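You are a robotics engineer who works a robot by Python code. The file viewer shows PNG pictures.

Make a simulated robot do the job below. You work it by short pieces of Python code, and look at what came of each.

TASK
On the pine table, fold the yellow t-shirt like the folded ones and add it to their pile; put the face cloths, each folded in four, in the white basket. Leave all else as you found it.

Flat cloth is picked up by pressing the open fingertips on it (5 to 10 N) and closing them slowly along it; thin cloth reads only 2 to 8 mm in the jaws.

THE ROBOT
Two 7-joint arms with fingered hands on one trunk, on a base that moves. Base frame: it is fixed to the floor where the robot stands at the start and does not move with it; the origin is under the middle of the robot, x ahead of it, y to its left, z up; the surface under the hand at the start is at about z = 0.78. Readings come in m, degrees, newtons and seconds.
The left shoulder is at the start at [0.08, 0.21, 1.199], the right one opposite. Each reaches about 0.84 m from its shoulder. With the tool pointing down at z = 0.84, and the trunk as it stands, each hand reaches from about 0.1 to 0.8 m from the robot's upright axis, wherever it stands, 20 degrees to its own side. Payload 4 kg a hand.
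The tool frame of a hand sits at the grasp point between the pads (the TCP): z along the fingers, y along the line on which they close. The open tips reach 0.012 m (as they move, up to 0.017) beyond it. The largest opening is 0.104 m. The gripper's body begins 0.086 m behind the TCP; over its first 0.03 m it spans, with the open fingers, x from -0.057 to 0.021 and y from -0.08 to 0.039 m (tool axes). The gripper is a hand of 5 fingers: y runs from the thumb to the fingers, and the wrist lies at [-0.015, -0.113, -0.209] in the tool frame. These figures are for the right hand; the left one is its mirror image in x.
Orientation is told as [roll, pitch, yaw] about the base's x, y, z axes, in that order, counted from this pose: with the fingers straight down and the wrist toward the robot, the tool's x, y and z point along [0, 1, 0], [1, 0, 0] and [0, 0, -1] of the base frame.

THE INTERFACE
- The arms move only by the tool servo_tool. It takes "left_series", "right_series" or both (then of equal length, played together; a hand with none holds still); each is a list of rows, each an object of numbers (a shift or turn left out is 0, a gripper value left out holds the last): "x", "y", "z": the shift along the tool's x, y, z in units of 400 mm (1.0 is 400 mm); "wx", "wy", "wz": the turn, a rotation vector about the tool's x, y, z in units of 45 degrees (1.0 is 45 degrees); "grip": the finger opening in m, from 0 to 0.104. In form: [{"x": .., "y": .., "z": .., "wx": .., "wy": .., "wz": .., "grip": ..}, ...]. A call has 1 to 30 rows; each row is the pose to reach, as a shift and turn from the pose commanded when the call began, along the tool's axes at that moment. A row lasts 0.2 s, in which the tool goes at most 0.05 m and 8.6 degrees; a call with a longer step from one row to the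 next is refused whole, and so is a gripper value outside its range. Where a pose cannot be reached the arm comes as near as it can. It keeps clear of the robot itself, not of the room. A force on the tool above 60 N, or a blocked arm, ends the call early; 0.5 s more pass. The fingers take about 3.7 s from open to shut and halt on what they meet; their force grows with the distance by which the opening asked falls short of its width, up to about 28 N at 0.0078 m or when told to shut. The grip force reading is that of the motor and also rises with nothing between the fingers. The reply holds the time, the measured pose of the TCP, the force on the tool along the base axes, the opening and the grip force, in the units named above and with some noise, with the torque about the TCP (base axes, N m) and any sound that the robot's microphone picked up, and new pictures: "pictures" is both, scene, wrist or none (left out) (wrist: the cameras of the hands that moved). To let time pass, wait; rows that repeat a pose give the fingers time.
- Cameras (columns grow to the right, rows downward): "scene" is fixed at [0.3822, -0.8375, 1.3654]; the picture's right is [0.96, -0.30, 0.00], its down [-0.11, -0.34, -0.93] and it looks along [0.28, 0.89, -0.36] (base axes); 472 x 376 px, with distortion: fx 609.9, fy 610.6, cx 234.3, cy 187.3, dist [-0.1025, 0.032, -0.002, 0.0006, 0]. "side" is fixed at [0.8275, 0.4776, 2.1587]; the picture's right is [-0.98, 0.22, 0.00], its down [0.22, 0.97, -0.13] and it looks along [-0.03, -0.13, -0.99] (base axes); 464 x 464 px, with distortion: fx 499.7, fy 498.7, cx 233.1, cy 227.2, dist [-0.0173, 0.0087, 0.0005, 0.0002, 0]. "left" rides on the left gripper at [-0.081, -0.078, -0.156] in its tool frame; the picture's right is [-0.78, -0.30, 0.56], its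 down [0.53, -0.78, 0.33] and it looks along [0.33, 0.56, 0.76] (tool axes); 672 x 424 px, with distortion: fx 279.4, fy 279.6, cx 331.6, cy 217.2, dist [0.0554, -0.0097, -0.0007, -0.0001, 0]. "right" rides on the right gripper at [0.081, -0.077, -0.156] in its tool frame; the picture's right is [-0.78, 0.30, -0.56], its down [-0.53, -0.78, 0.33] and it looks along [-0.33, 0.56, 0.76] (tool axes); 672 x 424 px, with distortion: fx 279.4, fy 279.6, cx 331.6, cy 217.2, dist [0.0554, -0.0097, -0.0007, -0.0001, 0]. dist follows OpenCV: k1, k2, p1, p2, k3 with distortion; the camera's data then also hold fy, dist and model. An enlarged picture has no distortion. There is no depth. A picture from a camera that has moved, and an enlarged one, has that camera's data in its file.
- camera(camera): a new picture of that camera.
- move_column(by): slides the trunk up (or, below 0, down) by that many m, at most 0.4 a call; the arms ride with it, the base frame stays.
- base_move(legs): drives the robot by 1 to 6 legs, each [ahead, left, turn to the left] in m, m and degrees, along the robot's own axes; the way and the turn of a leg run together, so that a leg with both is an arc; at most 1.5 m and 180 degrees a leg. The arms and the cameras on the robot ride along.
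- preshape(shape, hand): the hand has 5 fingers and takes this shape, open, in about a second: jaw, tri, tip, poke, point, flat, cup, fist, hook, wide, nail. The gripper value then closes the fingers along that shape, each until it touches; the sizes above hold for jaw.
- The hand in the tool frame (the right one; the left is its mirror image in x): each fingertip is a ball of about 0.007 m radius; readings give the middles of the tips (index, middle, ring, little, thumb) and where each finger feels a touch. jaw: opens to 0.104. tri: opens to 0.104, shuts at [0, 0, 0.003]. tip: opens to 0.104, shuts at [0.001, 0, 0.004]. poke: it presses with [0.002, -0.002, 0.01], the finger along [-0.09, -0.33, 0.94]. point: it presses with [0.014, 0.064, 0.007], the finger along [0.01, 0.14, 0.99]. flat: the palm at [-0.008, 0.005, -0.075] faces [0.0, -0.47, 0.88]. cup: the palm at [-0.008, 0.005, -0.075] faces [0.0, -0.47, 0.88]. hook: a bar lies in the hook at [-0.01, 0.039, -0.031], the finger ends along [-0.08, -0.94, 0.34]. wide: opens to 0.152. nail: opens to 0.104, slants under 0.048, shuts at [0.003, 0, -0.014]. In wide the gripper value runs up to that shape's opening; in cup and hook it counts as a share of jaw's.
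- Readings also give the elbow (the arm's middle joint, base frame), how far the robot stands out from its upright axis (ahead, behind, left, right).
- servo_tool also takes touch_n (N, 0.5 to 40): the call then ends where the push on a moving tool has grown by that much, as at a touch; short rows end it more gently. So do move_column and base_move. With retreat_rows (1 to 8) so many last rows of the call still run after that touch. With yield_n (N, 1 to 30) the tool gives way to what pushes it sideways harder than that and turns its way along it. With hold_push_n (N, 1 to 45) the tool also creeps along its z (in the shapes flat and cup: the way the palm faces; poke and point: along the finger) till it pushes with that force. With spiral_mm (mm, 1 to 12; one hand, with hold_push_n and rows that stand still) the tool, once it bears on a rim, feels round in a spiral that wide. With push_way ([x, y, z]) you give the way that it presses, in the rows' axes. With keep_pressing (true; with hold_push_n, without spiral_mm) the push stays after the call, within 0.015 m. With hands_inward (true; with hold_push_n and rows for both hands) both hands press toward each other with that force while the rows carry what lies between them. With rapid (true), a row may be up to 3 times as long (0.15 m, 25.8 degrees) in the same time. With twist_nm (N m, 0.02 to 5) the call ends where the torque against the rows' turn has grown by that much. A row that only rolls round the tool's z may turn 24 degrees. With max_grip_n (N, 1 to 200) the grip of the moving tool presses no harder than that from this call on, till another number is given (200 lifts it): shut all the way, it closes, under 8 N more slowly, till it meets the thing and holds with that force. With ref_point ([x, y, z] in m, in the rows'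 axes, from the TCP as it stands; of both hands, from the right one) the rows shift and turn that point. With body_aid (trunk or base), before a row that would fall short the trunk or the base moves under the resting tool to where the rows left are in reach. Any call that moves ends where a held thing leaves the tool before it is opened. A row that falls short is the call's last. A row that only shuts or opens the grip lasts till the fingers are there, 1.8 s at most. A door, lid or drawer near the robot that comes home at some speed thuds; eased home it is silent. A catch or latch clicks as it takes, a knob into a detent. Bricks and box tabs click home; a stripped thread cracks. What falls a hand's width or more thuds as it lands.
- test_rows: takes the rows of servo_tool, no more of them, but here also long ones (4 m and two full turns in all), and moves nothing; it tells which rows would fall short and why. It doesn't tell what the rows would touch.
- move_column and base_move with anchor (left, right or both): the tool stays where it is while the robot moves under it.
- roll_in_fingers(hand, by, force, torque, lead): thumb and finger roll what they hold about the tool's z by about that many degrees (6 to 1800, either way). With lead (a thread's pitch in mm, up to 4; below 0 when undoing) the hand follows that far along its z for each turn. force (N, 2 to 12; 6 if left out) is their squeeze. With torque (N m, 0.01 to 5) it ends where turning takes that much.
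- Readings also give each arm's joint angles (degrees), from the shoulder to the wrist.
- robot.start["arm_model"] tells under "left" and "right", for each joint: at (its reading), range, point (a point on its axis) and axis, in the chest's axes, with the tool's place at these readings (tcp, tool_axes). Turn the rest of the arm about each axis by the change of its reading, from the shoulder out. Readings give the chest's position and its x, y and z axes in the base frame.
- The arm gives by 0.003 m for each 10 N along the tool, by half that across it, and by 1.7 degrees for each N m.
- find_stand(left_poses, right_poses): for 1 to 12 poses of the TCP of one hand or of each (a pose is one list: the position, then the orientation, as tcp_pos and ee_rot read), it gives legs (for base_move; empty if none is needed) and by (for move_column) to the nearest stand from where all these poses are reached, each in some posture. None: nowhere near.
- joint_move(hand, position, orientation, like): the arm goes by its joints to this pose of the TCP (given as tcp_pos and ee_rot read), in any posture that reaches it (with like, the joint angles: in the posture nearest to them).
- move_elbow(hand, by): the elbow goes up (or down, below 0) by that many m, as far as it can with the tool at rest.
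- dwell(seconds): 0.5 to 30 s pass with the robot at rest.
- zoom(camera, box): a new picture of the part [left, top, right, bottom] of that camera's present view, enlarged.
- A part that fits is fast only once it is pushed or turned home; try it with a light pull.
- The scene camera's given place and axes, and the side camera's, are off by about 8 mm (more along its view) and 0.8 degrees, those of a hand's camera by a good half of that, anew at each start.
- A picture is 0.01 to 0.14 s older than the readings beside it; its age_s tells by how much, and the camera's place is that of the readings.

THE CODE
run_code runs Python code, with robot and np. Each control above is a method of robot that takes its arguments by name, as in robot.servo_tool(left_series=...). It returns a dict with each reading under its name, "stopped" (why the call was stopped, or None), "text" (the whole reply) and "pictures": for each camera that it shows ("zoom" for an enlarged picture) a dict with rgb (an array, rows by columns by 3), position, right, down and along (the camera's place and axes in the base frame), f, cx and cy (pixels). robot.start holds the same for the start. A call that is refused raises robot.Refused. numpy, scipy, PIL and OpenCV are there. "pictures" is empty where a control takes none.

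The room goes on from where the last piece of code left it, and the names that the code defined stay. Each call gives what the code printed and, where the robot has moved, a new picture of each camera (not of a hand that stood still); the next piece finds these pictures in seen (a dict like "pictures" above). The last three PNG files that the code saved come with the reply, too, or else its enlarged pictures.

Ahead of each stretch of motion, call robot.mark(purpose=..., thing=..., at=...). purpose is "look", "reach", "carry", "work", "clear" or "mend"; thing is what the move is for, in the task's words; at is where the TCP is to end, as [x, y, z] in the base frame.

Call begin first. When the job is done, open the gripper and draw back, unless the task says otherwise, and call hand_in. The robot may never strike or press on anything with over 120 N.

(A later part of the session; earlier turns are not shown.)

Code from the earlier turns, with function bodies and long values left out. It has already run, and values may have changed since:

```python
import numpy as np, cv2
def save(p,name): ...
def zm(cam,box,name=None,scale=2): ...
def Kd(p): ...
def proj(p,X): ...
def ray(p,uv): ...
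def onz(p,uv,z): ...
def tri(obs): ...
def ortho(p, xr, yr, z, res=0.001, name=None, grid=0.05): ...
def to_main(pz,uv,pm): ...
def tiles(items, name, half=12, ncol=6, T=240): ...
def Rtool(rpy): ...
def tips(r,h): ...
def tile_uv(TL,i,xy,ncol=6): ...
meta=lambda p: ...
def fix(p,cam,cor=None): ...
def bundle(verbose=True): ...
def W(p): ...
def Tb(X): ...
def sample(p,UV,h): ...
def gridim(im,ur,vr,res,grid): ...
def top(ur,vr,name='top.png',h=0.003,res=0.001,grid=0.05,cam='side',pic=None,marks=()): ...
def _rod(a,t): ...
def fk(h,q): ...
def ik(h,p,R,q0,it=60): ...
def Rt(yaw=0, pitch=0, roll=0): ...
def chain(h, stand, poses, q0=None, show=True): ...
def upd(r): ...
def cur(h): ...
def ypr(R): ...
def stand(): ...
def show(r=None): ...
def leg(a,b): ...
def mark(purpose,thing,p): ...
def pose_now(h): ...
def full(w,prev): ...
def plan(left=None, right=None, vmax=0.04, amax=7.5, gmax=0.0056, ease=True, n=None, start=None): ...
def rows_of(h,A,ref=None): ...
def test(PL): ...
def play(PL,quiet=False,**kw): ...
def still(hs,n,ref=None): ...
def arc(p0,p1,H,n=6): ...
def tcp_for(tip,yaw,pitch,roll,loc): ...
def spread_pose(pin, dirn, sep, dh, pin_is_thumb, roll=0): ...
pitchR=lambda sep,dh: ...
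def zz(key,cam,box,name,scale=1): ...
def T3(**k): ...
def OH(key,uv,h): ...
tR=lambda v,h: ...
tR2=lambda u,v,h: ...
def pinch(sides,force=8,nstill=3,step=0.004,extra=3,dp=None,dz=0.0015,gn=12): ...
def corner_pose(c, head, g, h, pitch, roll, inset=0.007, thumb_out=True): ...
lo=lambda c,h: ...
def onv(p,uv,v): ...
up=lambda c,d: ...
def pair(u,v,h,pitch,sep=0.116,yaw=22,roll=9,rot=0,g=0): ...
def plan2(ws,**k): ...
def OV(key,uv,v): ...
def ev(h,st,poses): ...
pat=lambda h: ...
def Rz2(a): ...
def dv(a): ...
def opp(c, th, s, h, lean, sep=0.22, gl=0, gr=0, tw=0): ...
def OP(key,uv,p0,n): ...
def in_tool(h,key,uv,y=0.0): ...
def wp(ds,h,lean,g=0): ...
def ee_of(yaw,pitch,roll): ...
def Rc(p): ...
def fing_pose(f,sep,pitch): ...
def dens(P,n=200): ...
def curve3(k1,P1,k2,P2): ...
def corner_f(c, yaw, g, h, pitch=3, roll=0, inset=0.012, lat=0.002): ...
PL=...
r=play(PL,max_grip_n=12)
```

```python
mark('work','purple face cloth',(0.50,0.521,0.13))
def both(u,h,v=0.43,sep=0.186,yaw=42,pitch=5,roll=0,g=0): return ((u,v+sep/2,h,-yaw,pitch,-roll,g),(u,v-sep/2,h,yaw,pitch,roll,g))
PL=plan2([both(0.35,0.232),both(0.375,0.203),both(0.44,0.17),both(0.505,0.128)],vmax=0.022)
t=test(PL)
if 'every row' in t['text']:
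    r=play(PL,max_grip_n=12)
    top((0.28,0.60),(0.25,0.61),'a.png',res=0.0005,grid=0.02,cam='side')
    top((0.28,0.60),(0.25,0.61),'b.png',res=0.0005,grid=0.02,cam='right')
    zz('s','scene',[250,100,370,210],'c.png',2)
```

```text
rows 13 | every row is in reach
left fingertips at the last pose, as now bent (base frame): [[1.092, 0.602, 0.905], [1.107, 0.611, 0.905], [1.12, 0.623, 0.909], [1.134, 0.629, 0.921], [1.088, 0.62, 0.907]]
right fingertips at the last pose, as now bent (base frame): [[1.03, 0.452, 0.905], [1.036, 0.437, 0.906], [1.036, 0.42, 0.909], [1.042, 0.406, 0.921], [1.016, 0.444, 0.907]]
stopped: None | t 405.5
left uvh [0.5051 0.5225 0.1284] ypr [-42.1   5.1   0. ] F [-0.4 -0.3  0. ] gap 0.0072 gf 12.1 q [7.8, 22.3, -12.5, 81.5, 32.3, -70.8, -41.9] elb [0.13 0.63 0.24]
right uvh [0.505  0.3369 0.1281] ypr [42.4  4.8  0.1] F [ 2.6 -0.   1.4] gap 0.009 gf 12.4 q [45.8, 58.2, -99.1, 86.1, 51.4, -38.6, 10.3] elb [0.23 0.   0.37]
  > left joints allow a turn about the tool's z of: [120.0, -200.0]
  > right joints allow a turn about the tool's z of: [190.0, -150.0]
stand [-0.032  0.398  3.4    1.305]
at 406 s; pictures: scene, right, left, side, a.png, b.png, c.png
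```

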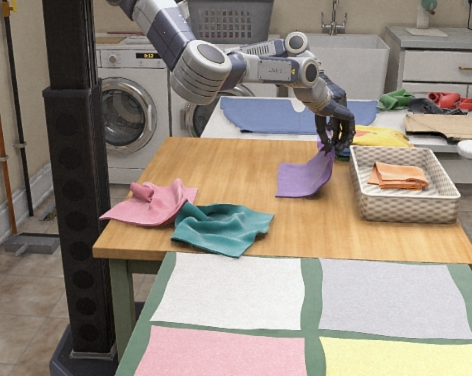

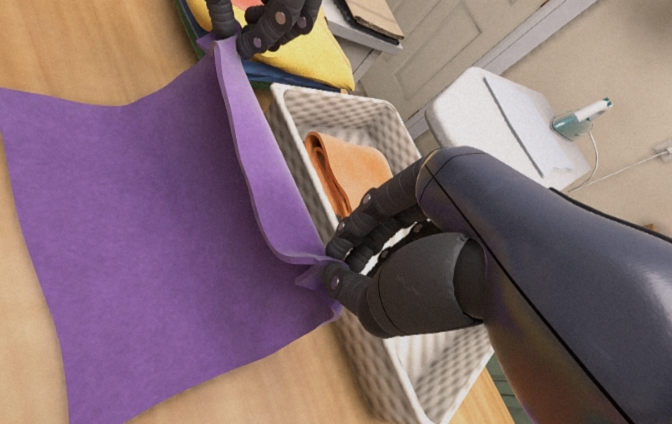

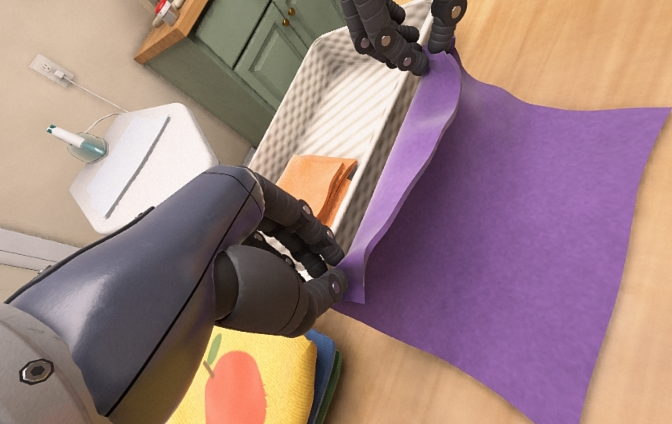

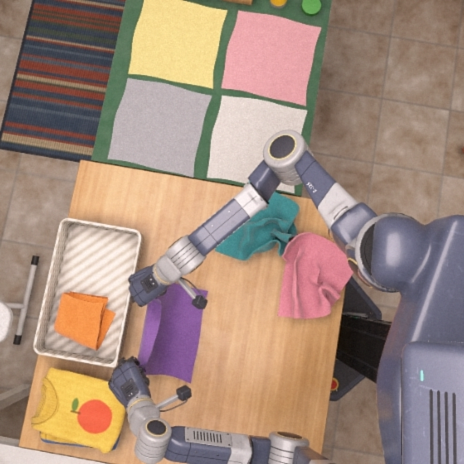

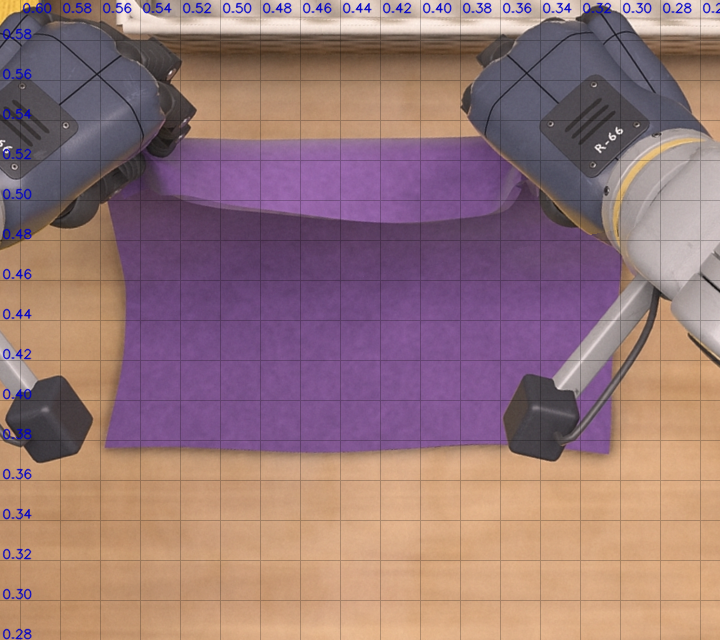

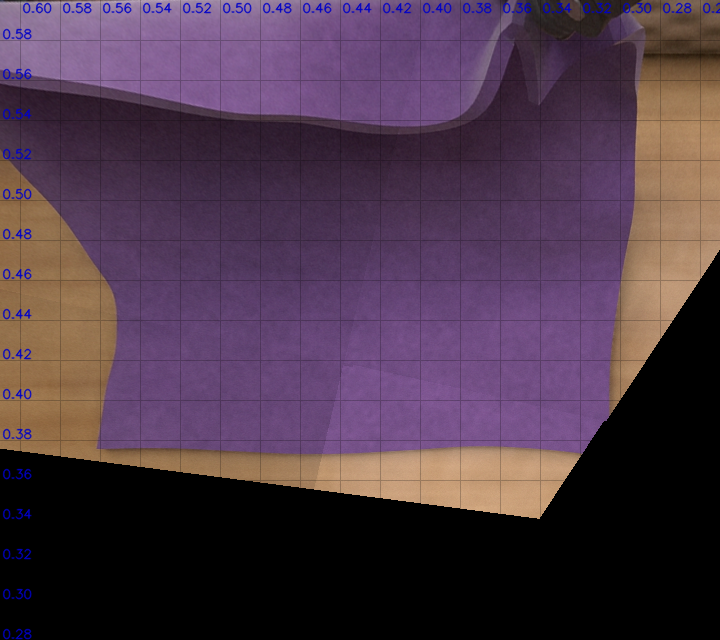

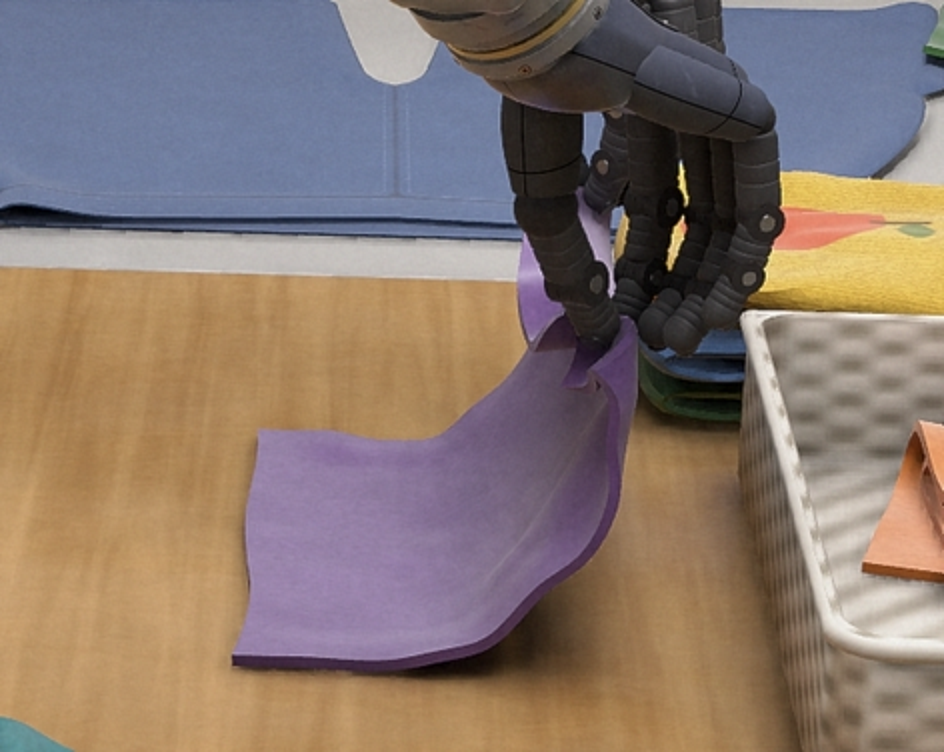

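```python
mark('work','purple face cloth',(0.416,0.526,0.021))
PL=plan2([both(0.468,0.112,v=0.4315,sep=0.187),both(0.432,0.072,v=0.4325,sep=0.188,pitch=8),both(0.416,0.036,v=0.4325,sep=0.188,pitch=9),both(0.415,0.0215,v=0.4325,sep=0.188,pitch=9,roll=2)],vmax=0.022)
t=test(PL)
if 'every row' in t['text']:
    r=play(PL,max_grip_n=12)
    zz('l','left',[222,140,522,400],'a.png',1)
    zz('r','right',[150,140,450,400],'b.png',1)
    zz('s','scene',[250,120,360,210],'c.png',2)
```

```text
rows 9 | every row is in reach
left fingertips at the last pose, as now bent (base frame): [[1.01, 0.64, 0.799], [1.025, 0.648, 0.799], [1.038, 0.661, 0.801], [1.052, 0.667, 0.813], [1.006, 0.658, 0.799]]
right fingertips at the last pose, as now bent (base frame): [[0.948, 0.488, 0.799], [0.953, 0.473, 0.8], [0.954, 0.456, 0.801], [0.959, 0.441, 0.813], [0.934, 0.48, 0.799]]
stopped: None | t 407.9
left uvh [0.4155 0.5263 0.0216] ypr [-41.8   9.1  -1.9] F [ 0.1 -0.9  0.7] gap 0.0072 gf 12.0 q [12.3, 1.4, -9.8, 82.4, 41.0, -57.2, -61.6] elb [0.02 0.61 0.22]
right uvh [0.4156 0.3379 0.021 ] ypr [41.8  8.9  1.8] F [1.2 2.  2.4] gap 0.009 gf 12.1 q [64.2, 41.1, -118.5, 86.3, 28.9, -23.3, 14.6] elb [0.14 0.   0.3 ]
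  > left joints allow a turn about the tool's z of: [150.0, -200.0]
  > right joints allow a turn about the tool's z of: [130.0, -30.0]
stand [-0.032  0.398  3.4    1.304]
at 408 s; pictures: scene, right, left, side, a.png, b.png, c.png
```

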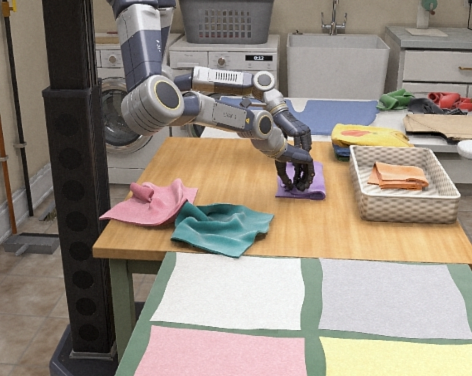

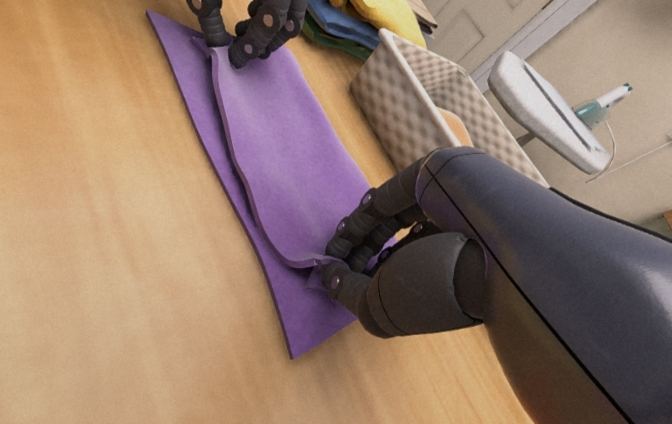

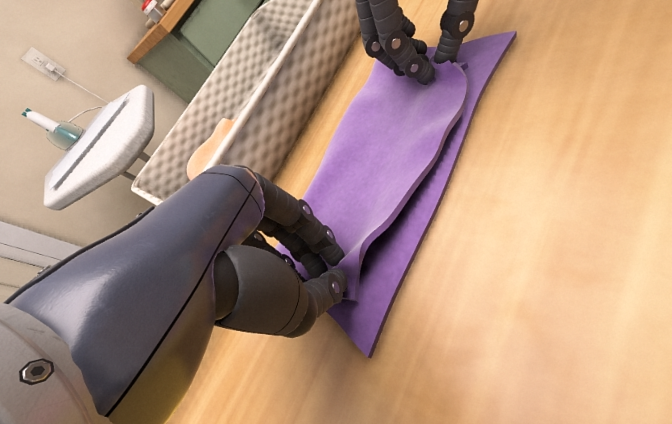

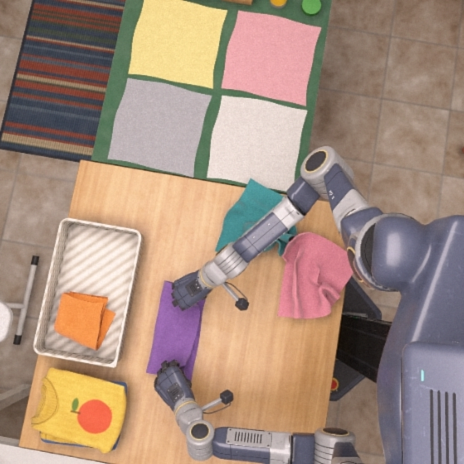

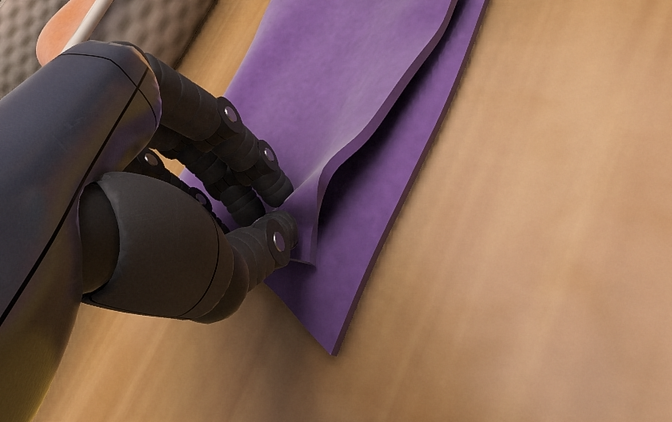

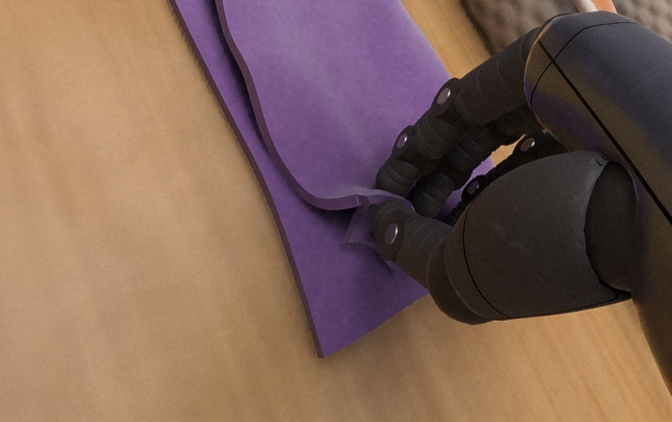

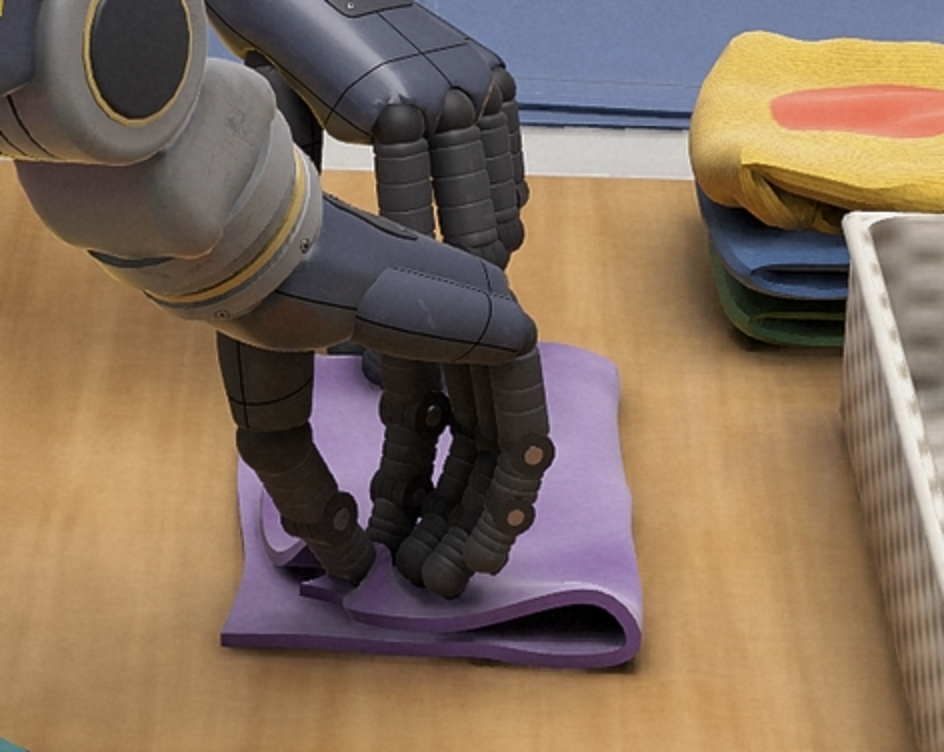

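```python
top((0.33,0.53),(0.28,0.58),'a.png',res=0.0003,grid=0.02,cam='side',h=0.012)
print('L tab',OH('l',(315,264),0.012),'L low',OH('l',(331,354),0.0045))
print('R tab',OH('r',(344,243),0.012),'R low',OH('r',(324,356),0.0045))
T3(r=(344,243),s=(301,592))
```

```text
L tab [0.39294218 0.53307808 0.012     ] L low [0.37620253 0.55803714 0.0045    ]
R tab [0.39353314 0.33666075 0.012     ] R low [0.37318051 0.30713724 0.0045    ]
[0.3964 0.3369 0.0081] [np.float64(0.0002), np.float64(0.0002)]
at 408 s; pictures: a.png
```

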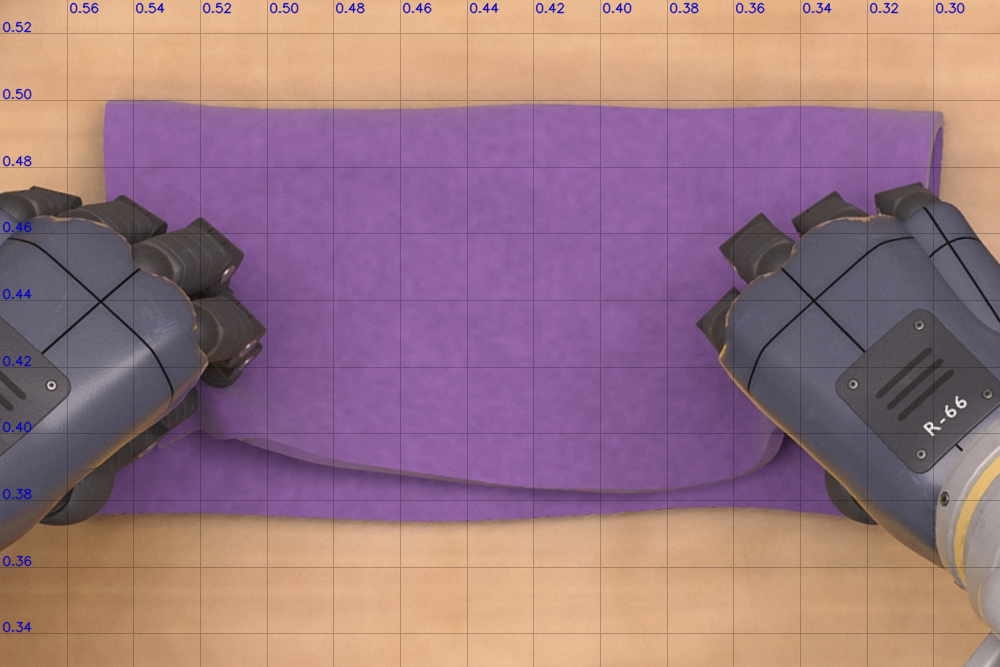

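```python
L=pose_now('left'); Rr=pose_now('right')
L1=L.copy(); R1=Rr.copy(); L1[0]-=0.008; R1[0]-=0.006; L1[2]=R1[2]=0.022
def opened(p,g,dh=0.0,dp=0):
    q=p.copy(); q[:2]-=dv(p[3])*max(g-0.008,0)/2; q[6]=g; q[2]+=dh; q[4]+=dp; return q
A={h:np.array([p,opened(p,0.008),opened(p,0.014,0.0,-1),opened(p,0.02,0.001,-2),opened(p,0.026,0.002,-3),opened(p,0.031,0.004,-4),opened(p,0.036,0.012,-4)]) for h,p in(('left',L1),('right',R1))}
mark('clear','purple face cloth',(0.40,0.62,0.12))
B=plan2([((0.395,0.545,0.075,-45,5,-2,0.036),(0.405,0.34,0.07,48,5,2,0.042)),((0.37,0.66,0.13,-55,5,-8,0.036),(0.432,0.425,0.085,80,3,2,0.056))],start={h:A[h][-1] for h in A})
PL={h:np.vstack([A[h],B[h]]) for h in A}
t=test(PL)
if 'every row' in t['text']:
    r=play(PL)
    top((0.33,0.53),(0.28,0.58),'a.png',res=0.0003,grid=0.02,cam='side',h=0.009)
    top((0.33,0.53),(0.28,0.58),'b.png',res=0.0003,grid=0.02,cam='left',h=0.009)
    zz('s','scene',[250,120,360,210],'c.png',2)
```

```text
rows 15 | every row is in reach
left fingertips at the last pose, as now bent (base frame): [[1.016, 0.782, 0.907], [1.033, 0.786, 0.905], [1.049, 0.795, 0.906], [1.065, 0.797, 0.916], [1.017, 0.799, 0.908]]
right fingertips at the last pose, as now bent (base frame): [[0.989, 0.566, 0.862], [1.002, 0.557, 0.862], [1.013, 0.544, 0.865], [1.028, 0.537, 0.876], [0.983, 0.551, 0.864]]
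stopped: None | t 412.2
left uvh [0.3705 0.6603 0.1293] ypr [-55.3   5.1  -8.2] F [ 0.1 -0.1  1. ] gap 0.0354 gf 0.1 q [27.5, 15.8, 1.3, 88.5, 44.0, -105.2, -73.2] elb [0.09 0.64 0.23]
right uvh [0.431  0.4259 0.0852] ypr [80.1  3.1  1.8] F [3.2 0.1 2.3] gap 0.0542 gf 0.0 q [28.7, 65.7, -110.6, 74.8, 100.2, -31.2, -42.7] elb [0.3  0.06 0.41]
  > left joints allow a turn about the tool's z of: [140.0, -140.0]
  > right joints allow a turn about the tool's z of: [0.0, -120.0]
stand [-0.032  0.398  3.4    1.305]
at 412 s; pictures: scene, right, left, side, a.png, b.png, c.png
```

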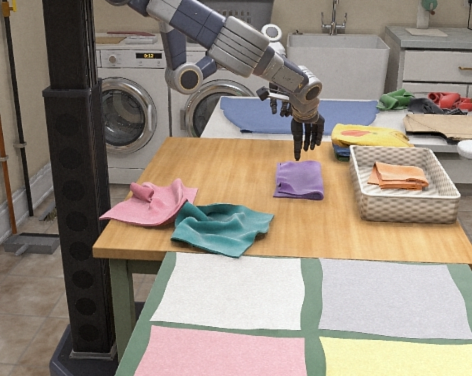

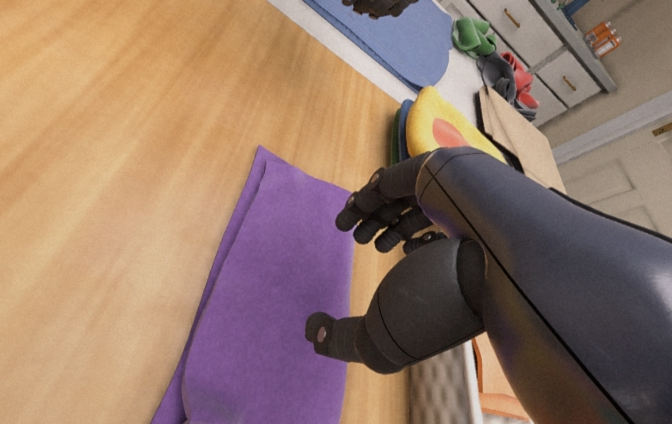

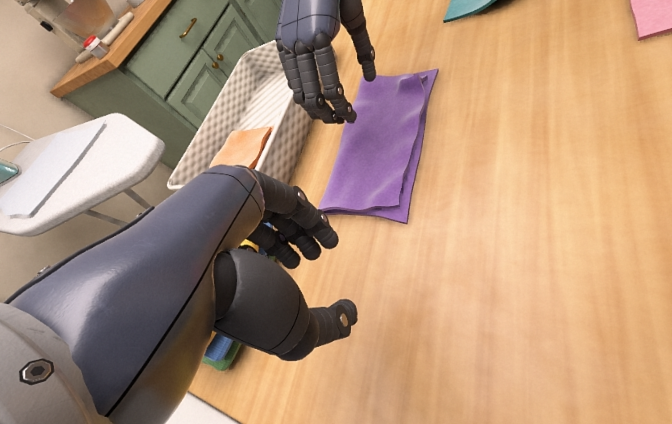

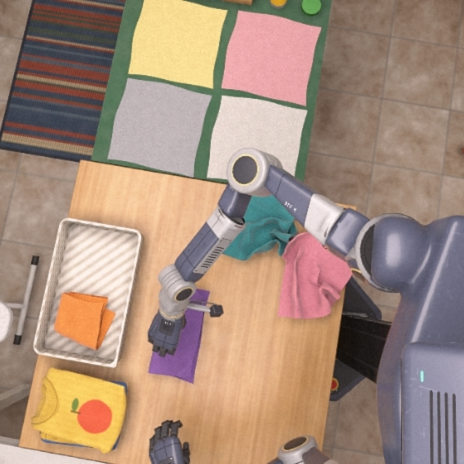

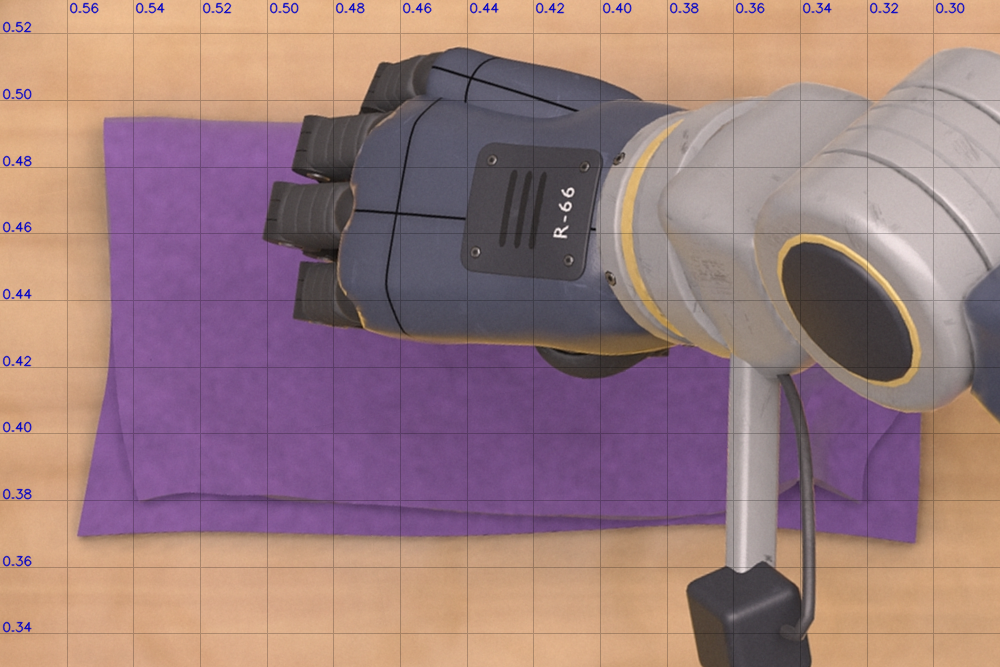

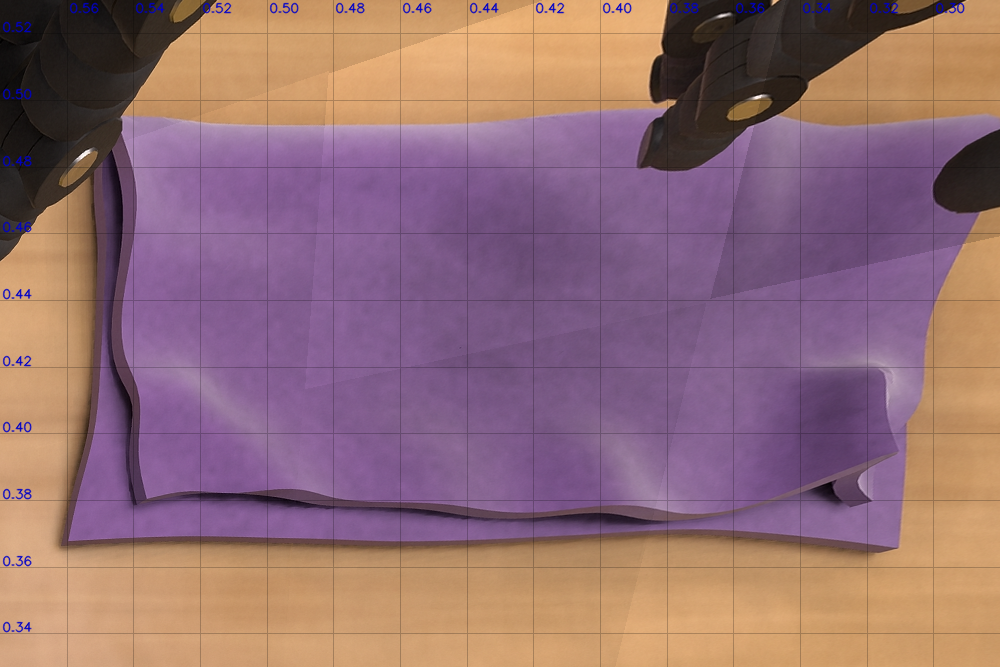

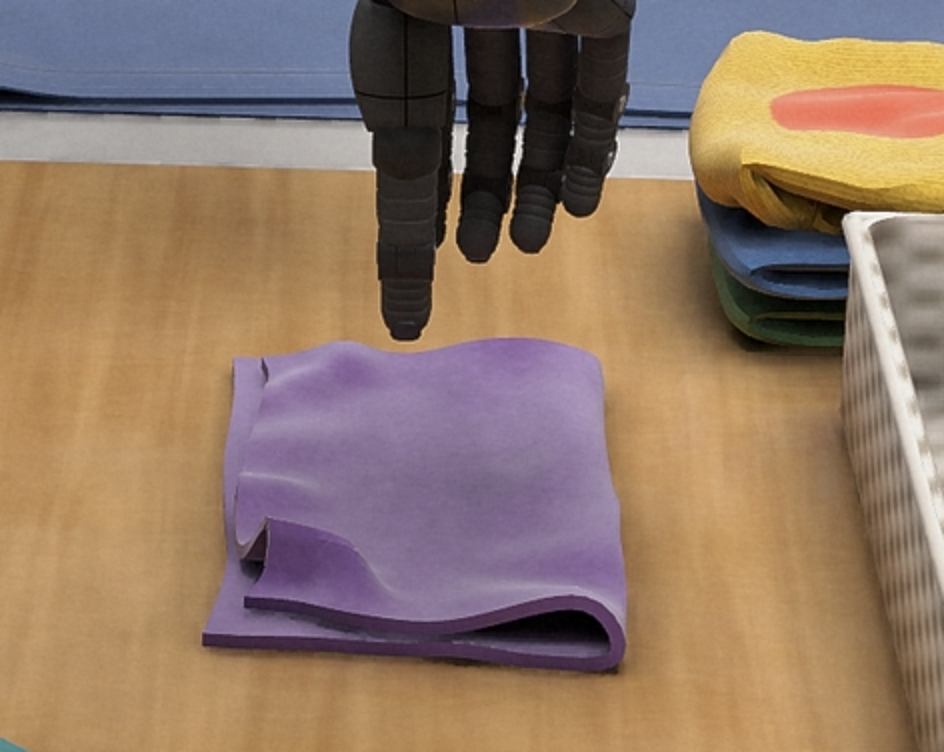

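```python
mark('reach','purple face cloth',(0.426,0.439,0.02))
PL=plan(right=[(0.427,0.438,0.05,89,3,2,0.058),(0.427,0.439,0.024,90,3,2,0.058)],vmax=0.03)
t=test(PL)
if 'every row' in t['text']:
    r=play(PL,quiet=True)
    r=pinch({'right':0},force=8,dp={'right':3},step=0.005)
    zz('l','left',[300,40,480,240],'a.png',1)
    zz('r','right',[190,140,450,380],'b.png',1)
    zz('s','scene',[250,120,360,210],'c.png',2)
```

```text
rows 5 | every row is in reach
right fingertips at the last pose, as now bent (base frame): [[0.996, 0.602, 0.802], [1.012, 0.595, 0.801], [1.028, 0.589, 0.805], [1.043, 0.585, 0.816], [0.975, 0.534, 0.799]]
stopped: None | t 417.7
left uvh [0.3703 0.66   0.1297] ypr [-55.3   5.1  -8.2] F [0.1 0.7 0.4] gap 0.0354 gf 0.0 q [27.5, 15.9, 1.3, 88.5, 44.0, -105.2, -73.1] elb [0.09 0.64 0.23]
right uvh [0.4275 0.4395 0.0158] ypr [89.9  5.9  2. ] F [ 0.7 -1.3  8.2] gap 0.0168 gf 12.2 q [22.2, 52.1, -100.2, 55.5, 109.8, -39.9, -74.3] elb [0.28 0.09 0.34]
  > left_mean force: [0.38, 0.64, 0.37]
  > right_mean force: [-0.1, -1.58, 8.51]
  > right joints allow a turn about the tool's z of: [20.0, -60.0]
stand [-0.031  0.398  3.4    1.304]
at 418 s; pictures: scene, right, side, a.png, b.png, c.png
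```

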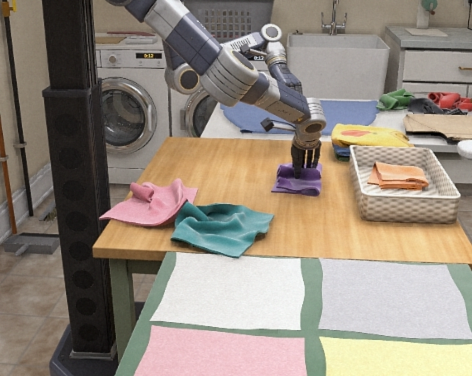

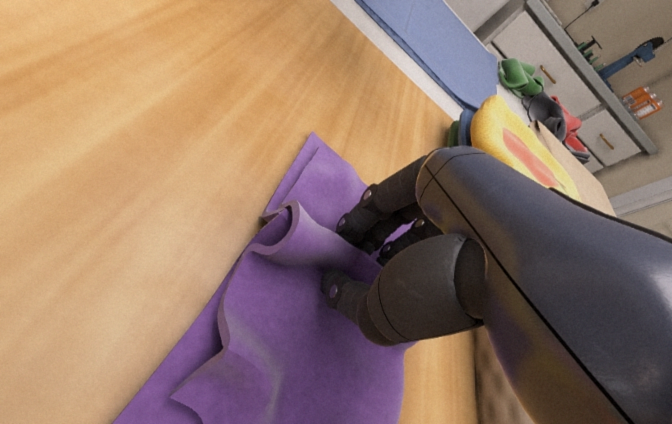

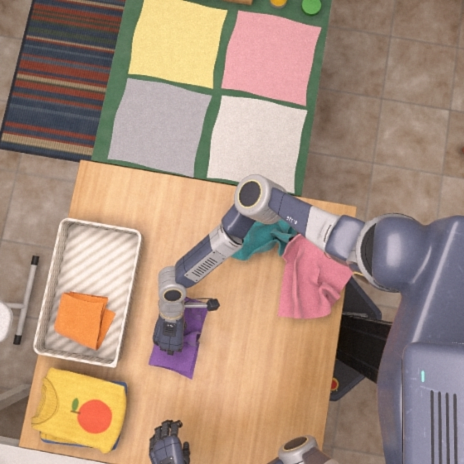

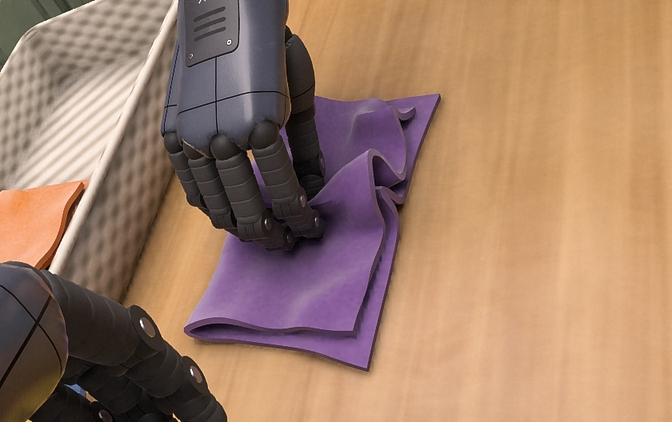

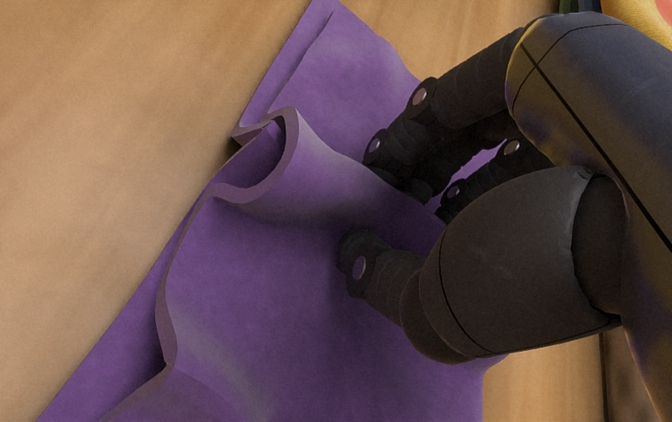

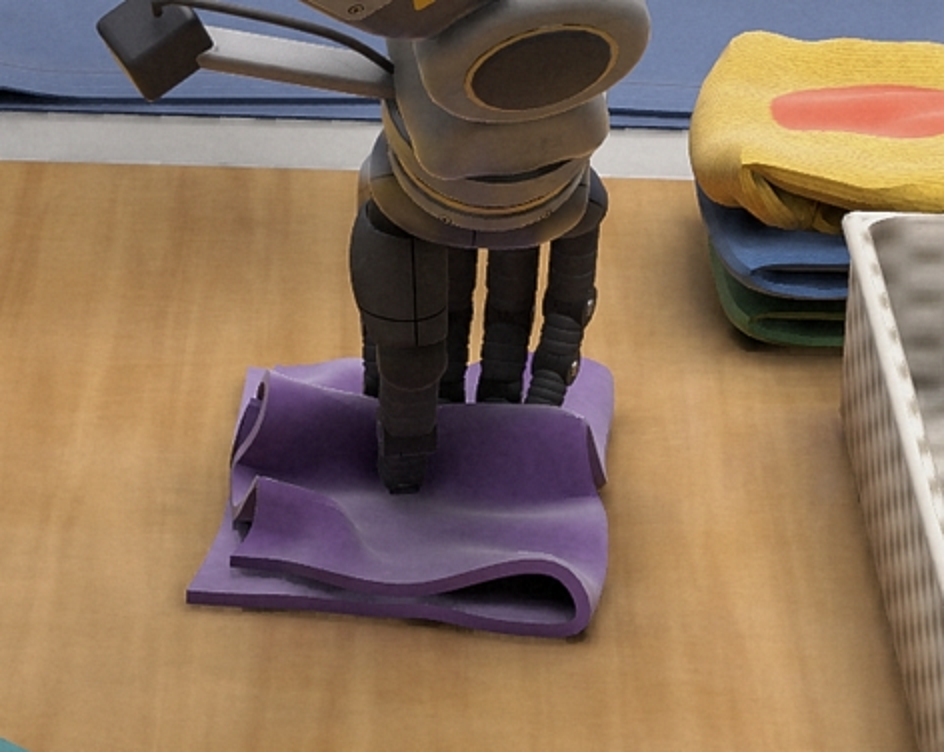

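```python
mark('carry','purple face cloth',(0.65,0.275,0.08))
PL=plan(right=[(0.43,0.437,0.10,88,4,1,0),(0.46,0.39,0.18,55,8,0,0),(0.54,0.31,0.215,15,14,0,0),(0.66,0.28,0.21,0,20,0,0)],vmax=0.03)
t=test(PL)
PL2=plan(right=[(0.72,0.275,0.15,0,45,0,0),(0.722,0.275,0.113,0,50,0,0),(0.688,0.275,0.102,0,50,0,0),(0.65,0.275,0.08,0,50,0,0)],start={'right':PL['right'][-1]})
t2=test({'right':np.vstack([PL['right'],PL2['right']])})
if 'every row' in t['text']:
    r=play(PL,max_grip_n=12)
    zz('l','left',[200,0,480,220],'a.png',1)
    zz('r','right',[190,140,450,380],'b.png',1)
    zz('s','scene',[340,70,470,220],'c.png',2)
```

```text
rows 20 | every row is in reach
right fingertips at the last pose, as now bent (base frame): [[1.157, 0.332, 0.989], [1.152, 0.316, 0.989], [1.142, 0.302, 0.991], [1.134, 0.289, 1.003], [1.136, 0.336, 0.983]]
rows 29 | every row is in reach
right fingertips at the last pose, as now bent (base frame): [[1.144, 0.333, 0.865], [1.138, 0.317, 0.866], [1.127, 0.302, 0.866], [1.114, 0.292, 0.875], [1.127, 0.334, 0.85]]
stopped: None | t 422.1
left uvh [0.3706 0.6599 0.1295] ypr [-55.3   5.1  -8.2] F [-0.5 -0.4  0.6] gap 0.0354 gf 0.0 q [27.5, 15.8, 1.3, 88.8, 44.0, -105.3, -73.0] elb [0.09 0.64 0.23]
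right uvh [0.6605 0.2791 0.2068] ypr [-0.  19.8 -0.2] F [ 2.2  0.  -0.2] gap 0.0112 gf 11.8 q [32.9, 62.3, -87.1, 73.7, 12.4, -50.1, 65.7] elb [0.28 0.04 0.38]
  > right joints allow a turn about the tool's z of: [110.0, -30.0]
stand [-0.032  0.398  3.4    1.304]
at 423 s; pictures: scene, right, side, a.png, b.png, c.png
```

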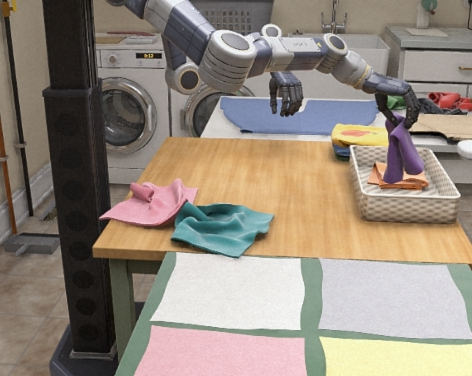

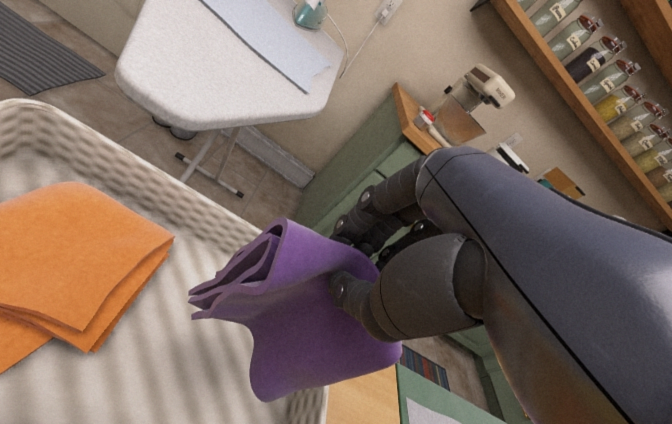

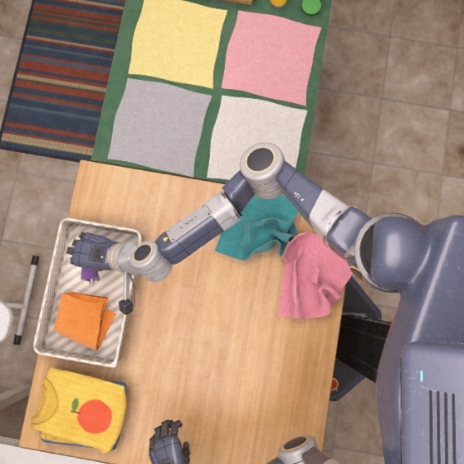

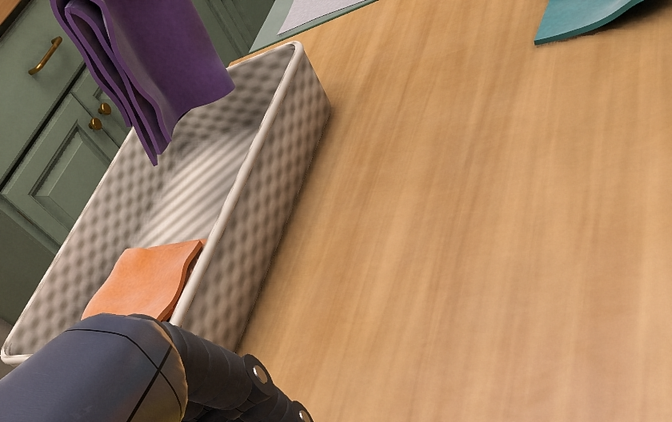

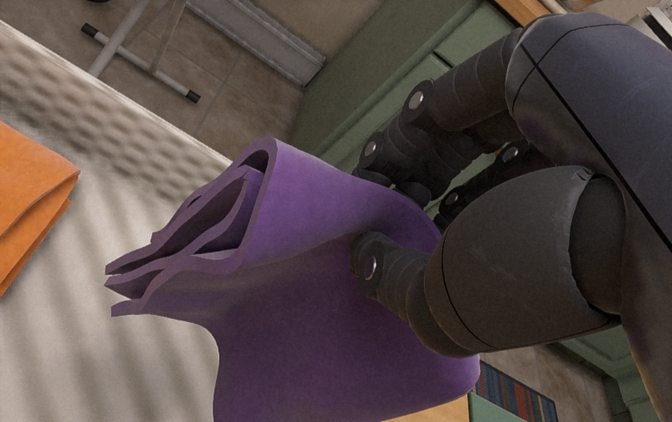

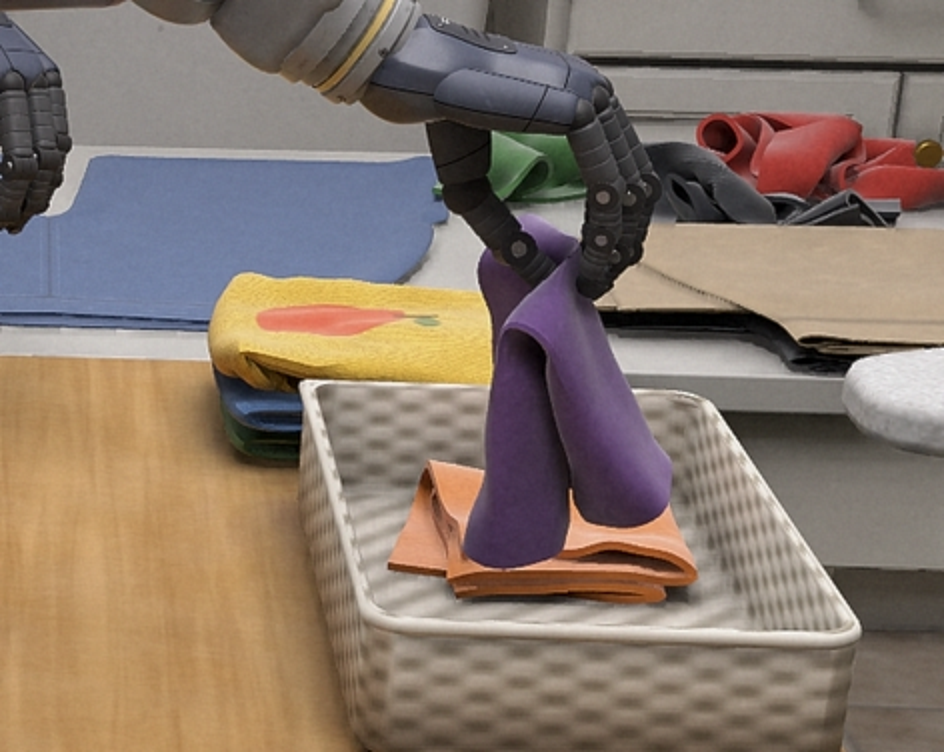

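```python
PL=plan(right=[(0.712,0.279,0.155,0,42,0,0),(0.718,0.279,0.116,0,50,0,0),(0.688,0.279,0.100,0,50,0,0),(0.655,0.279,0.078,0,50,0,0)],vmax=0.02)
t=test(PL)
if 'every row' in t['text']:
    r=play(PL,max_grip_n=12)
    zz('t','side',[30,205,140,315],'a.png',2)
    zz('r','right',[130,100,450,400],'b.png',1)
    zz('s','scene',[345,120,465,225],'c.png',2)
```

```text
rows 12 | every row is in reach
right fingertips at the last pose, as now bent (base frame): [[1.151, 0.337, 0.865], [1.145, 0.319, 0.867], [1.133, 0.306, 0.864], [1.119, 0.295, 0.874], [1.133, 0.332, 0.852]]
stopped: None | t 426.4
left uvh [0.3706 0.66   0.1295] ypr [-55.3   5.1  -8.2] F [ 1.3 -1.2 -0.8] gap 0.0354 gf 0.0 q [27.5, 15.9, 1.3, 88.6, 44.0, -105.3, -73.0] elb [0.09 0.64 0.23]
right uvh [0.6544 0.2799 0.0781] ypr [-0.3 50.1  0.3] F [1.5 0.3 0.6] gap 0.0114 gf 11.7 q [24.6, 36.8, -87.4, 43.5, -80.0, -45.2, 138.3] elb [0.22 0.11 0.28]
  > right joints allow a turn about the tool's z of: [300.0, -110.0]
stand [-0.032  0.398  3.4    1.304]
at 426 s; pictures: scene, right, side, a.png, b.png, c.png
```

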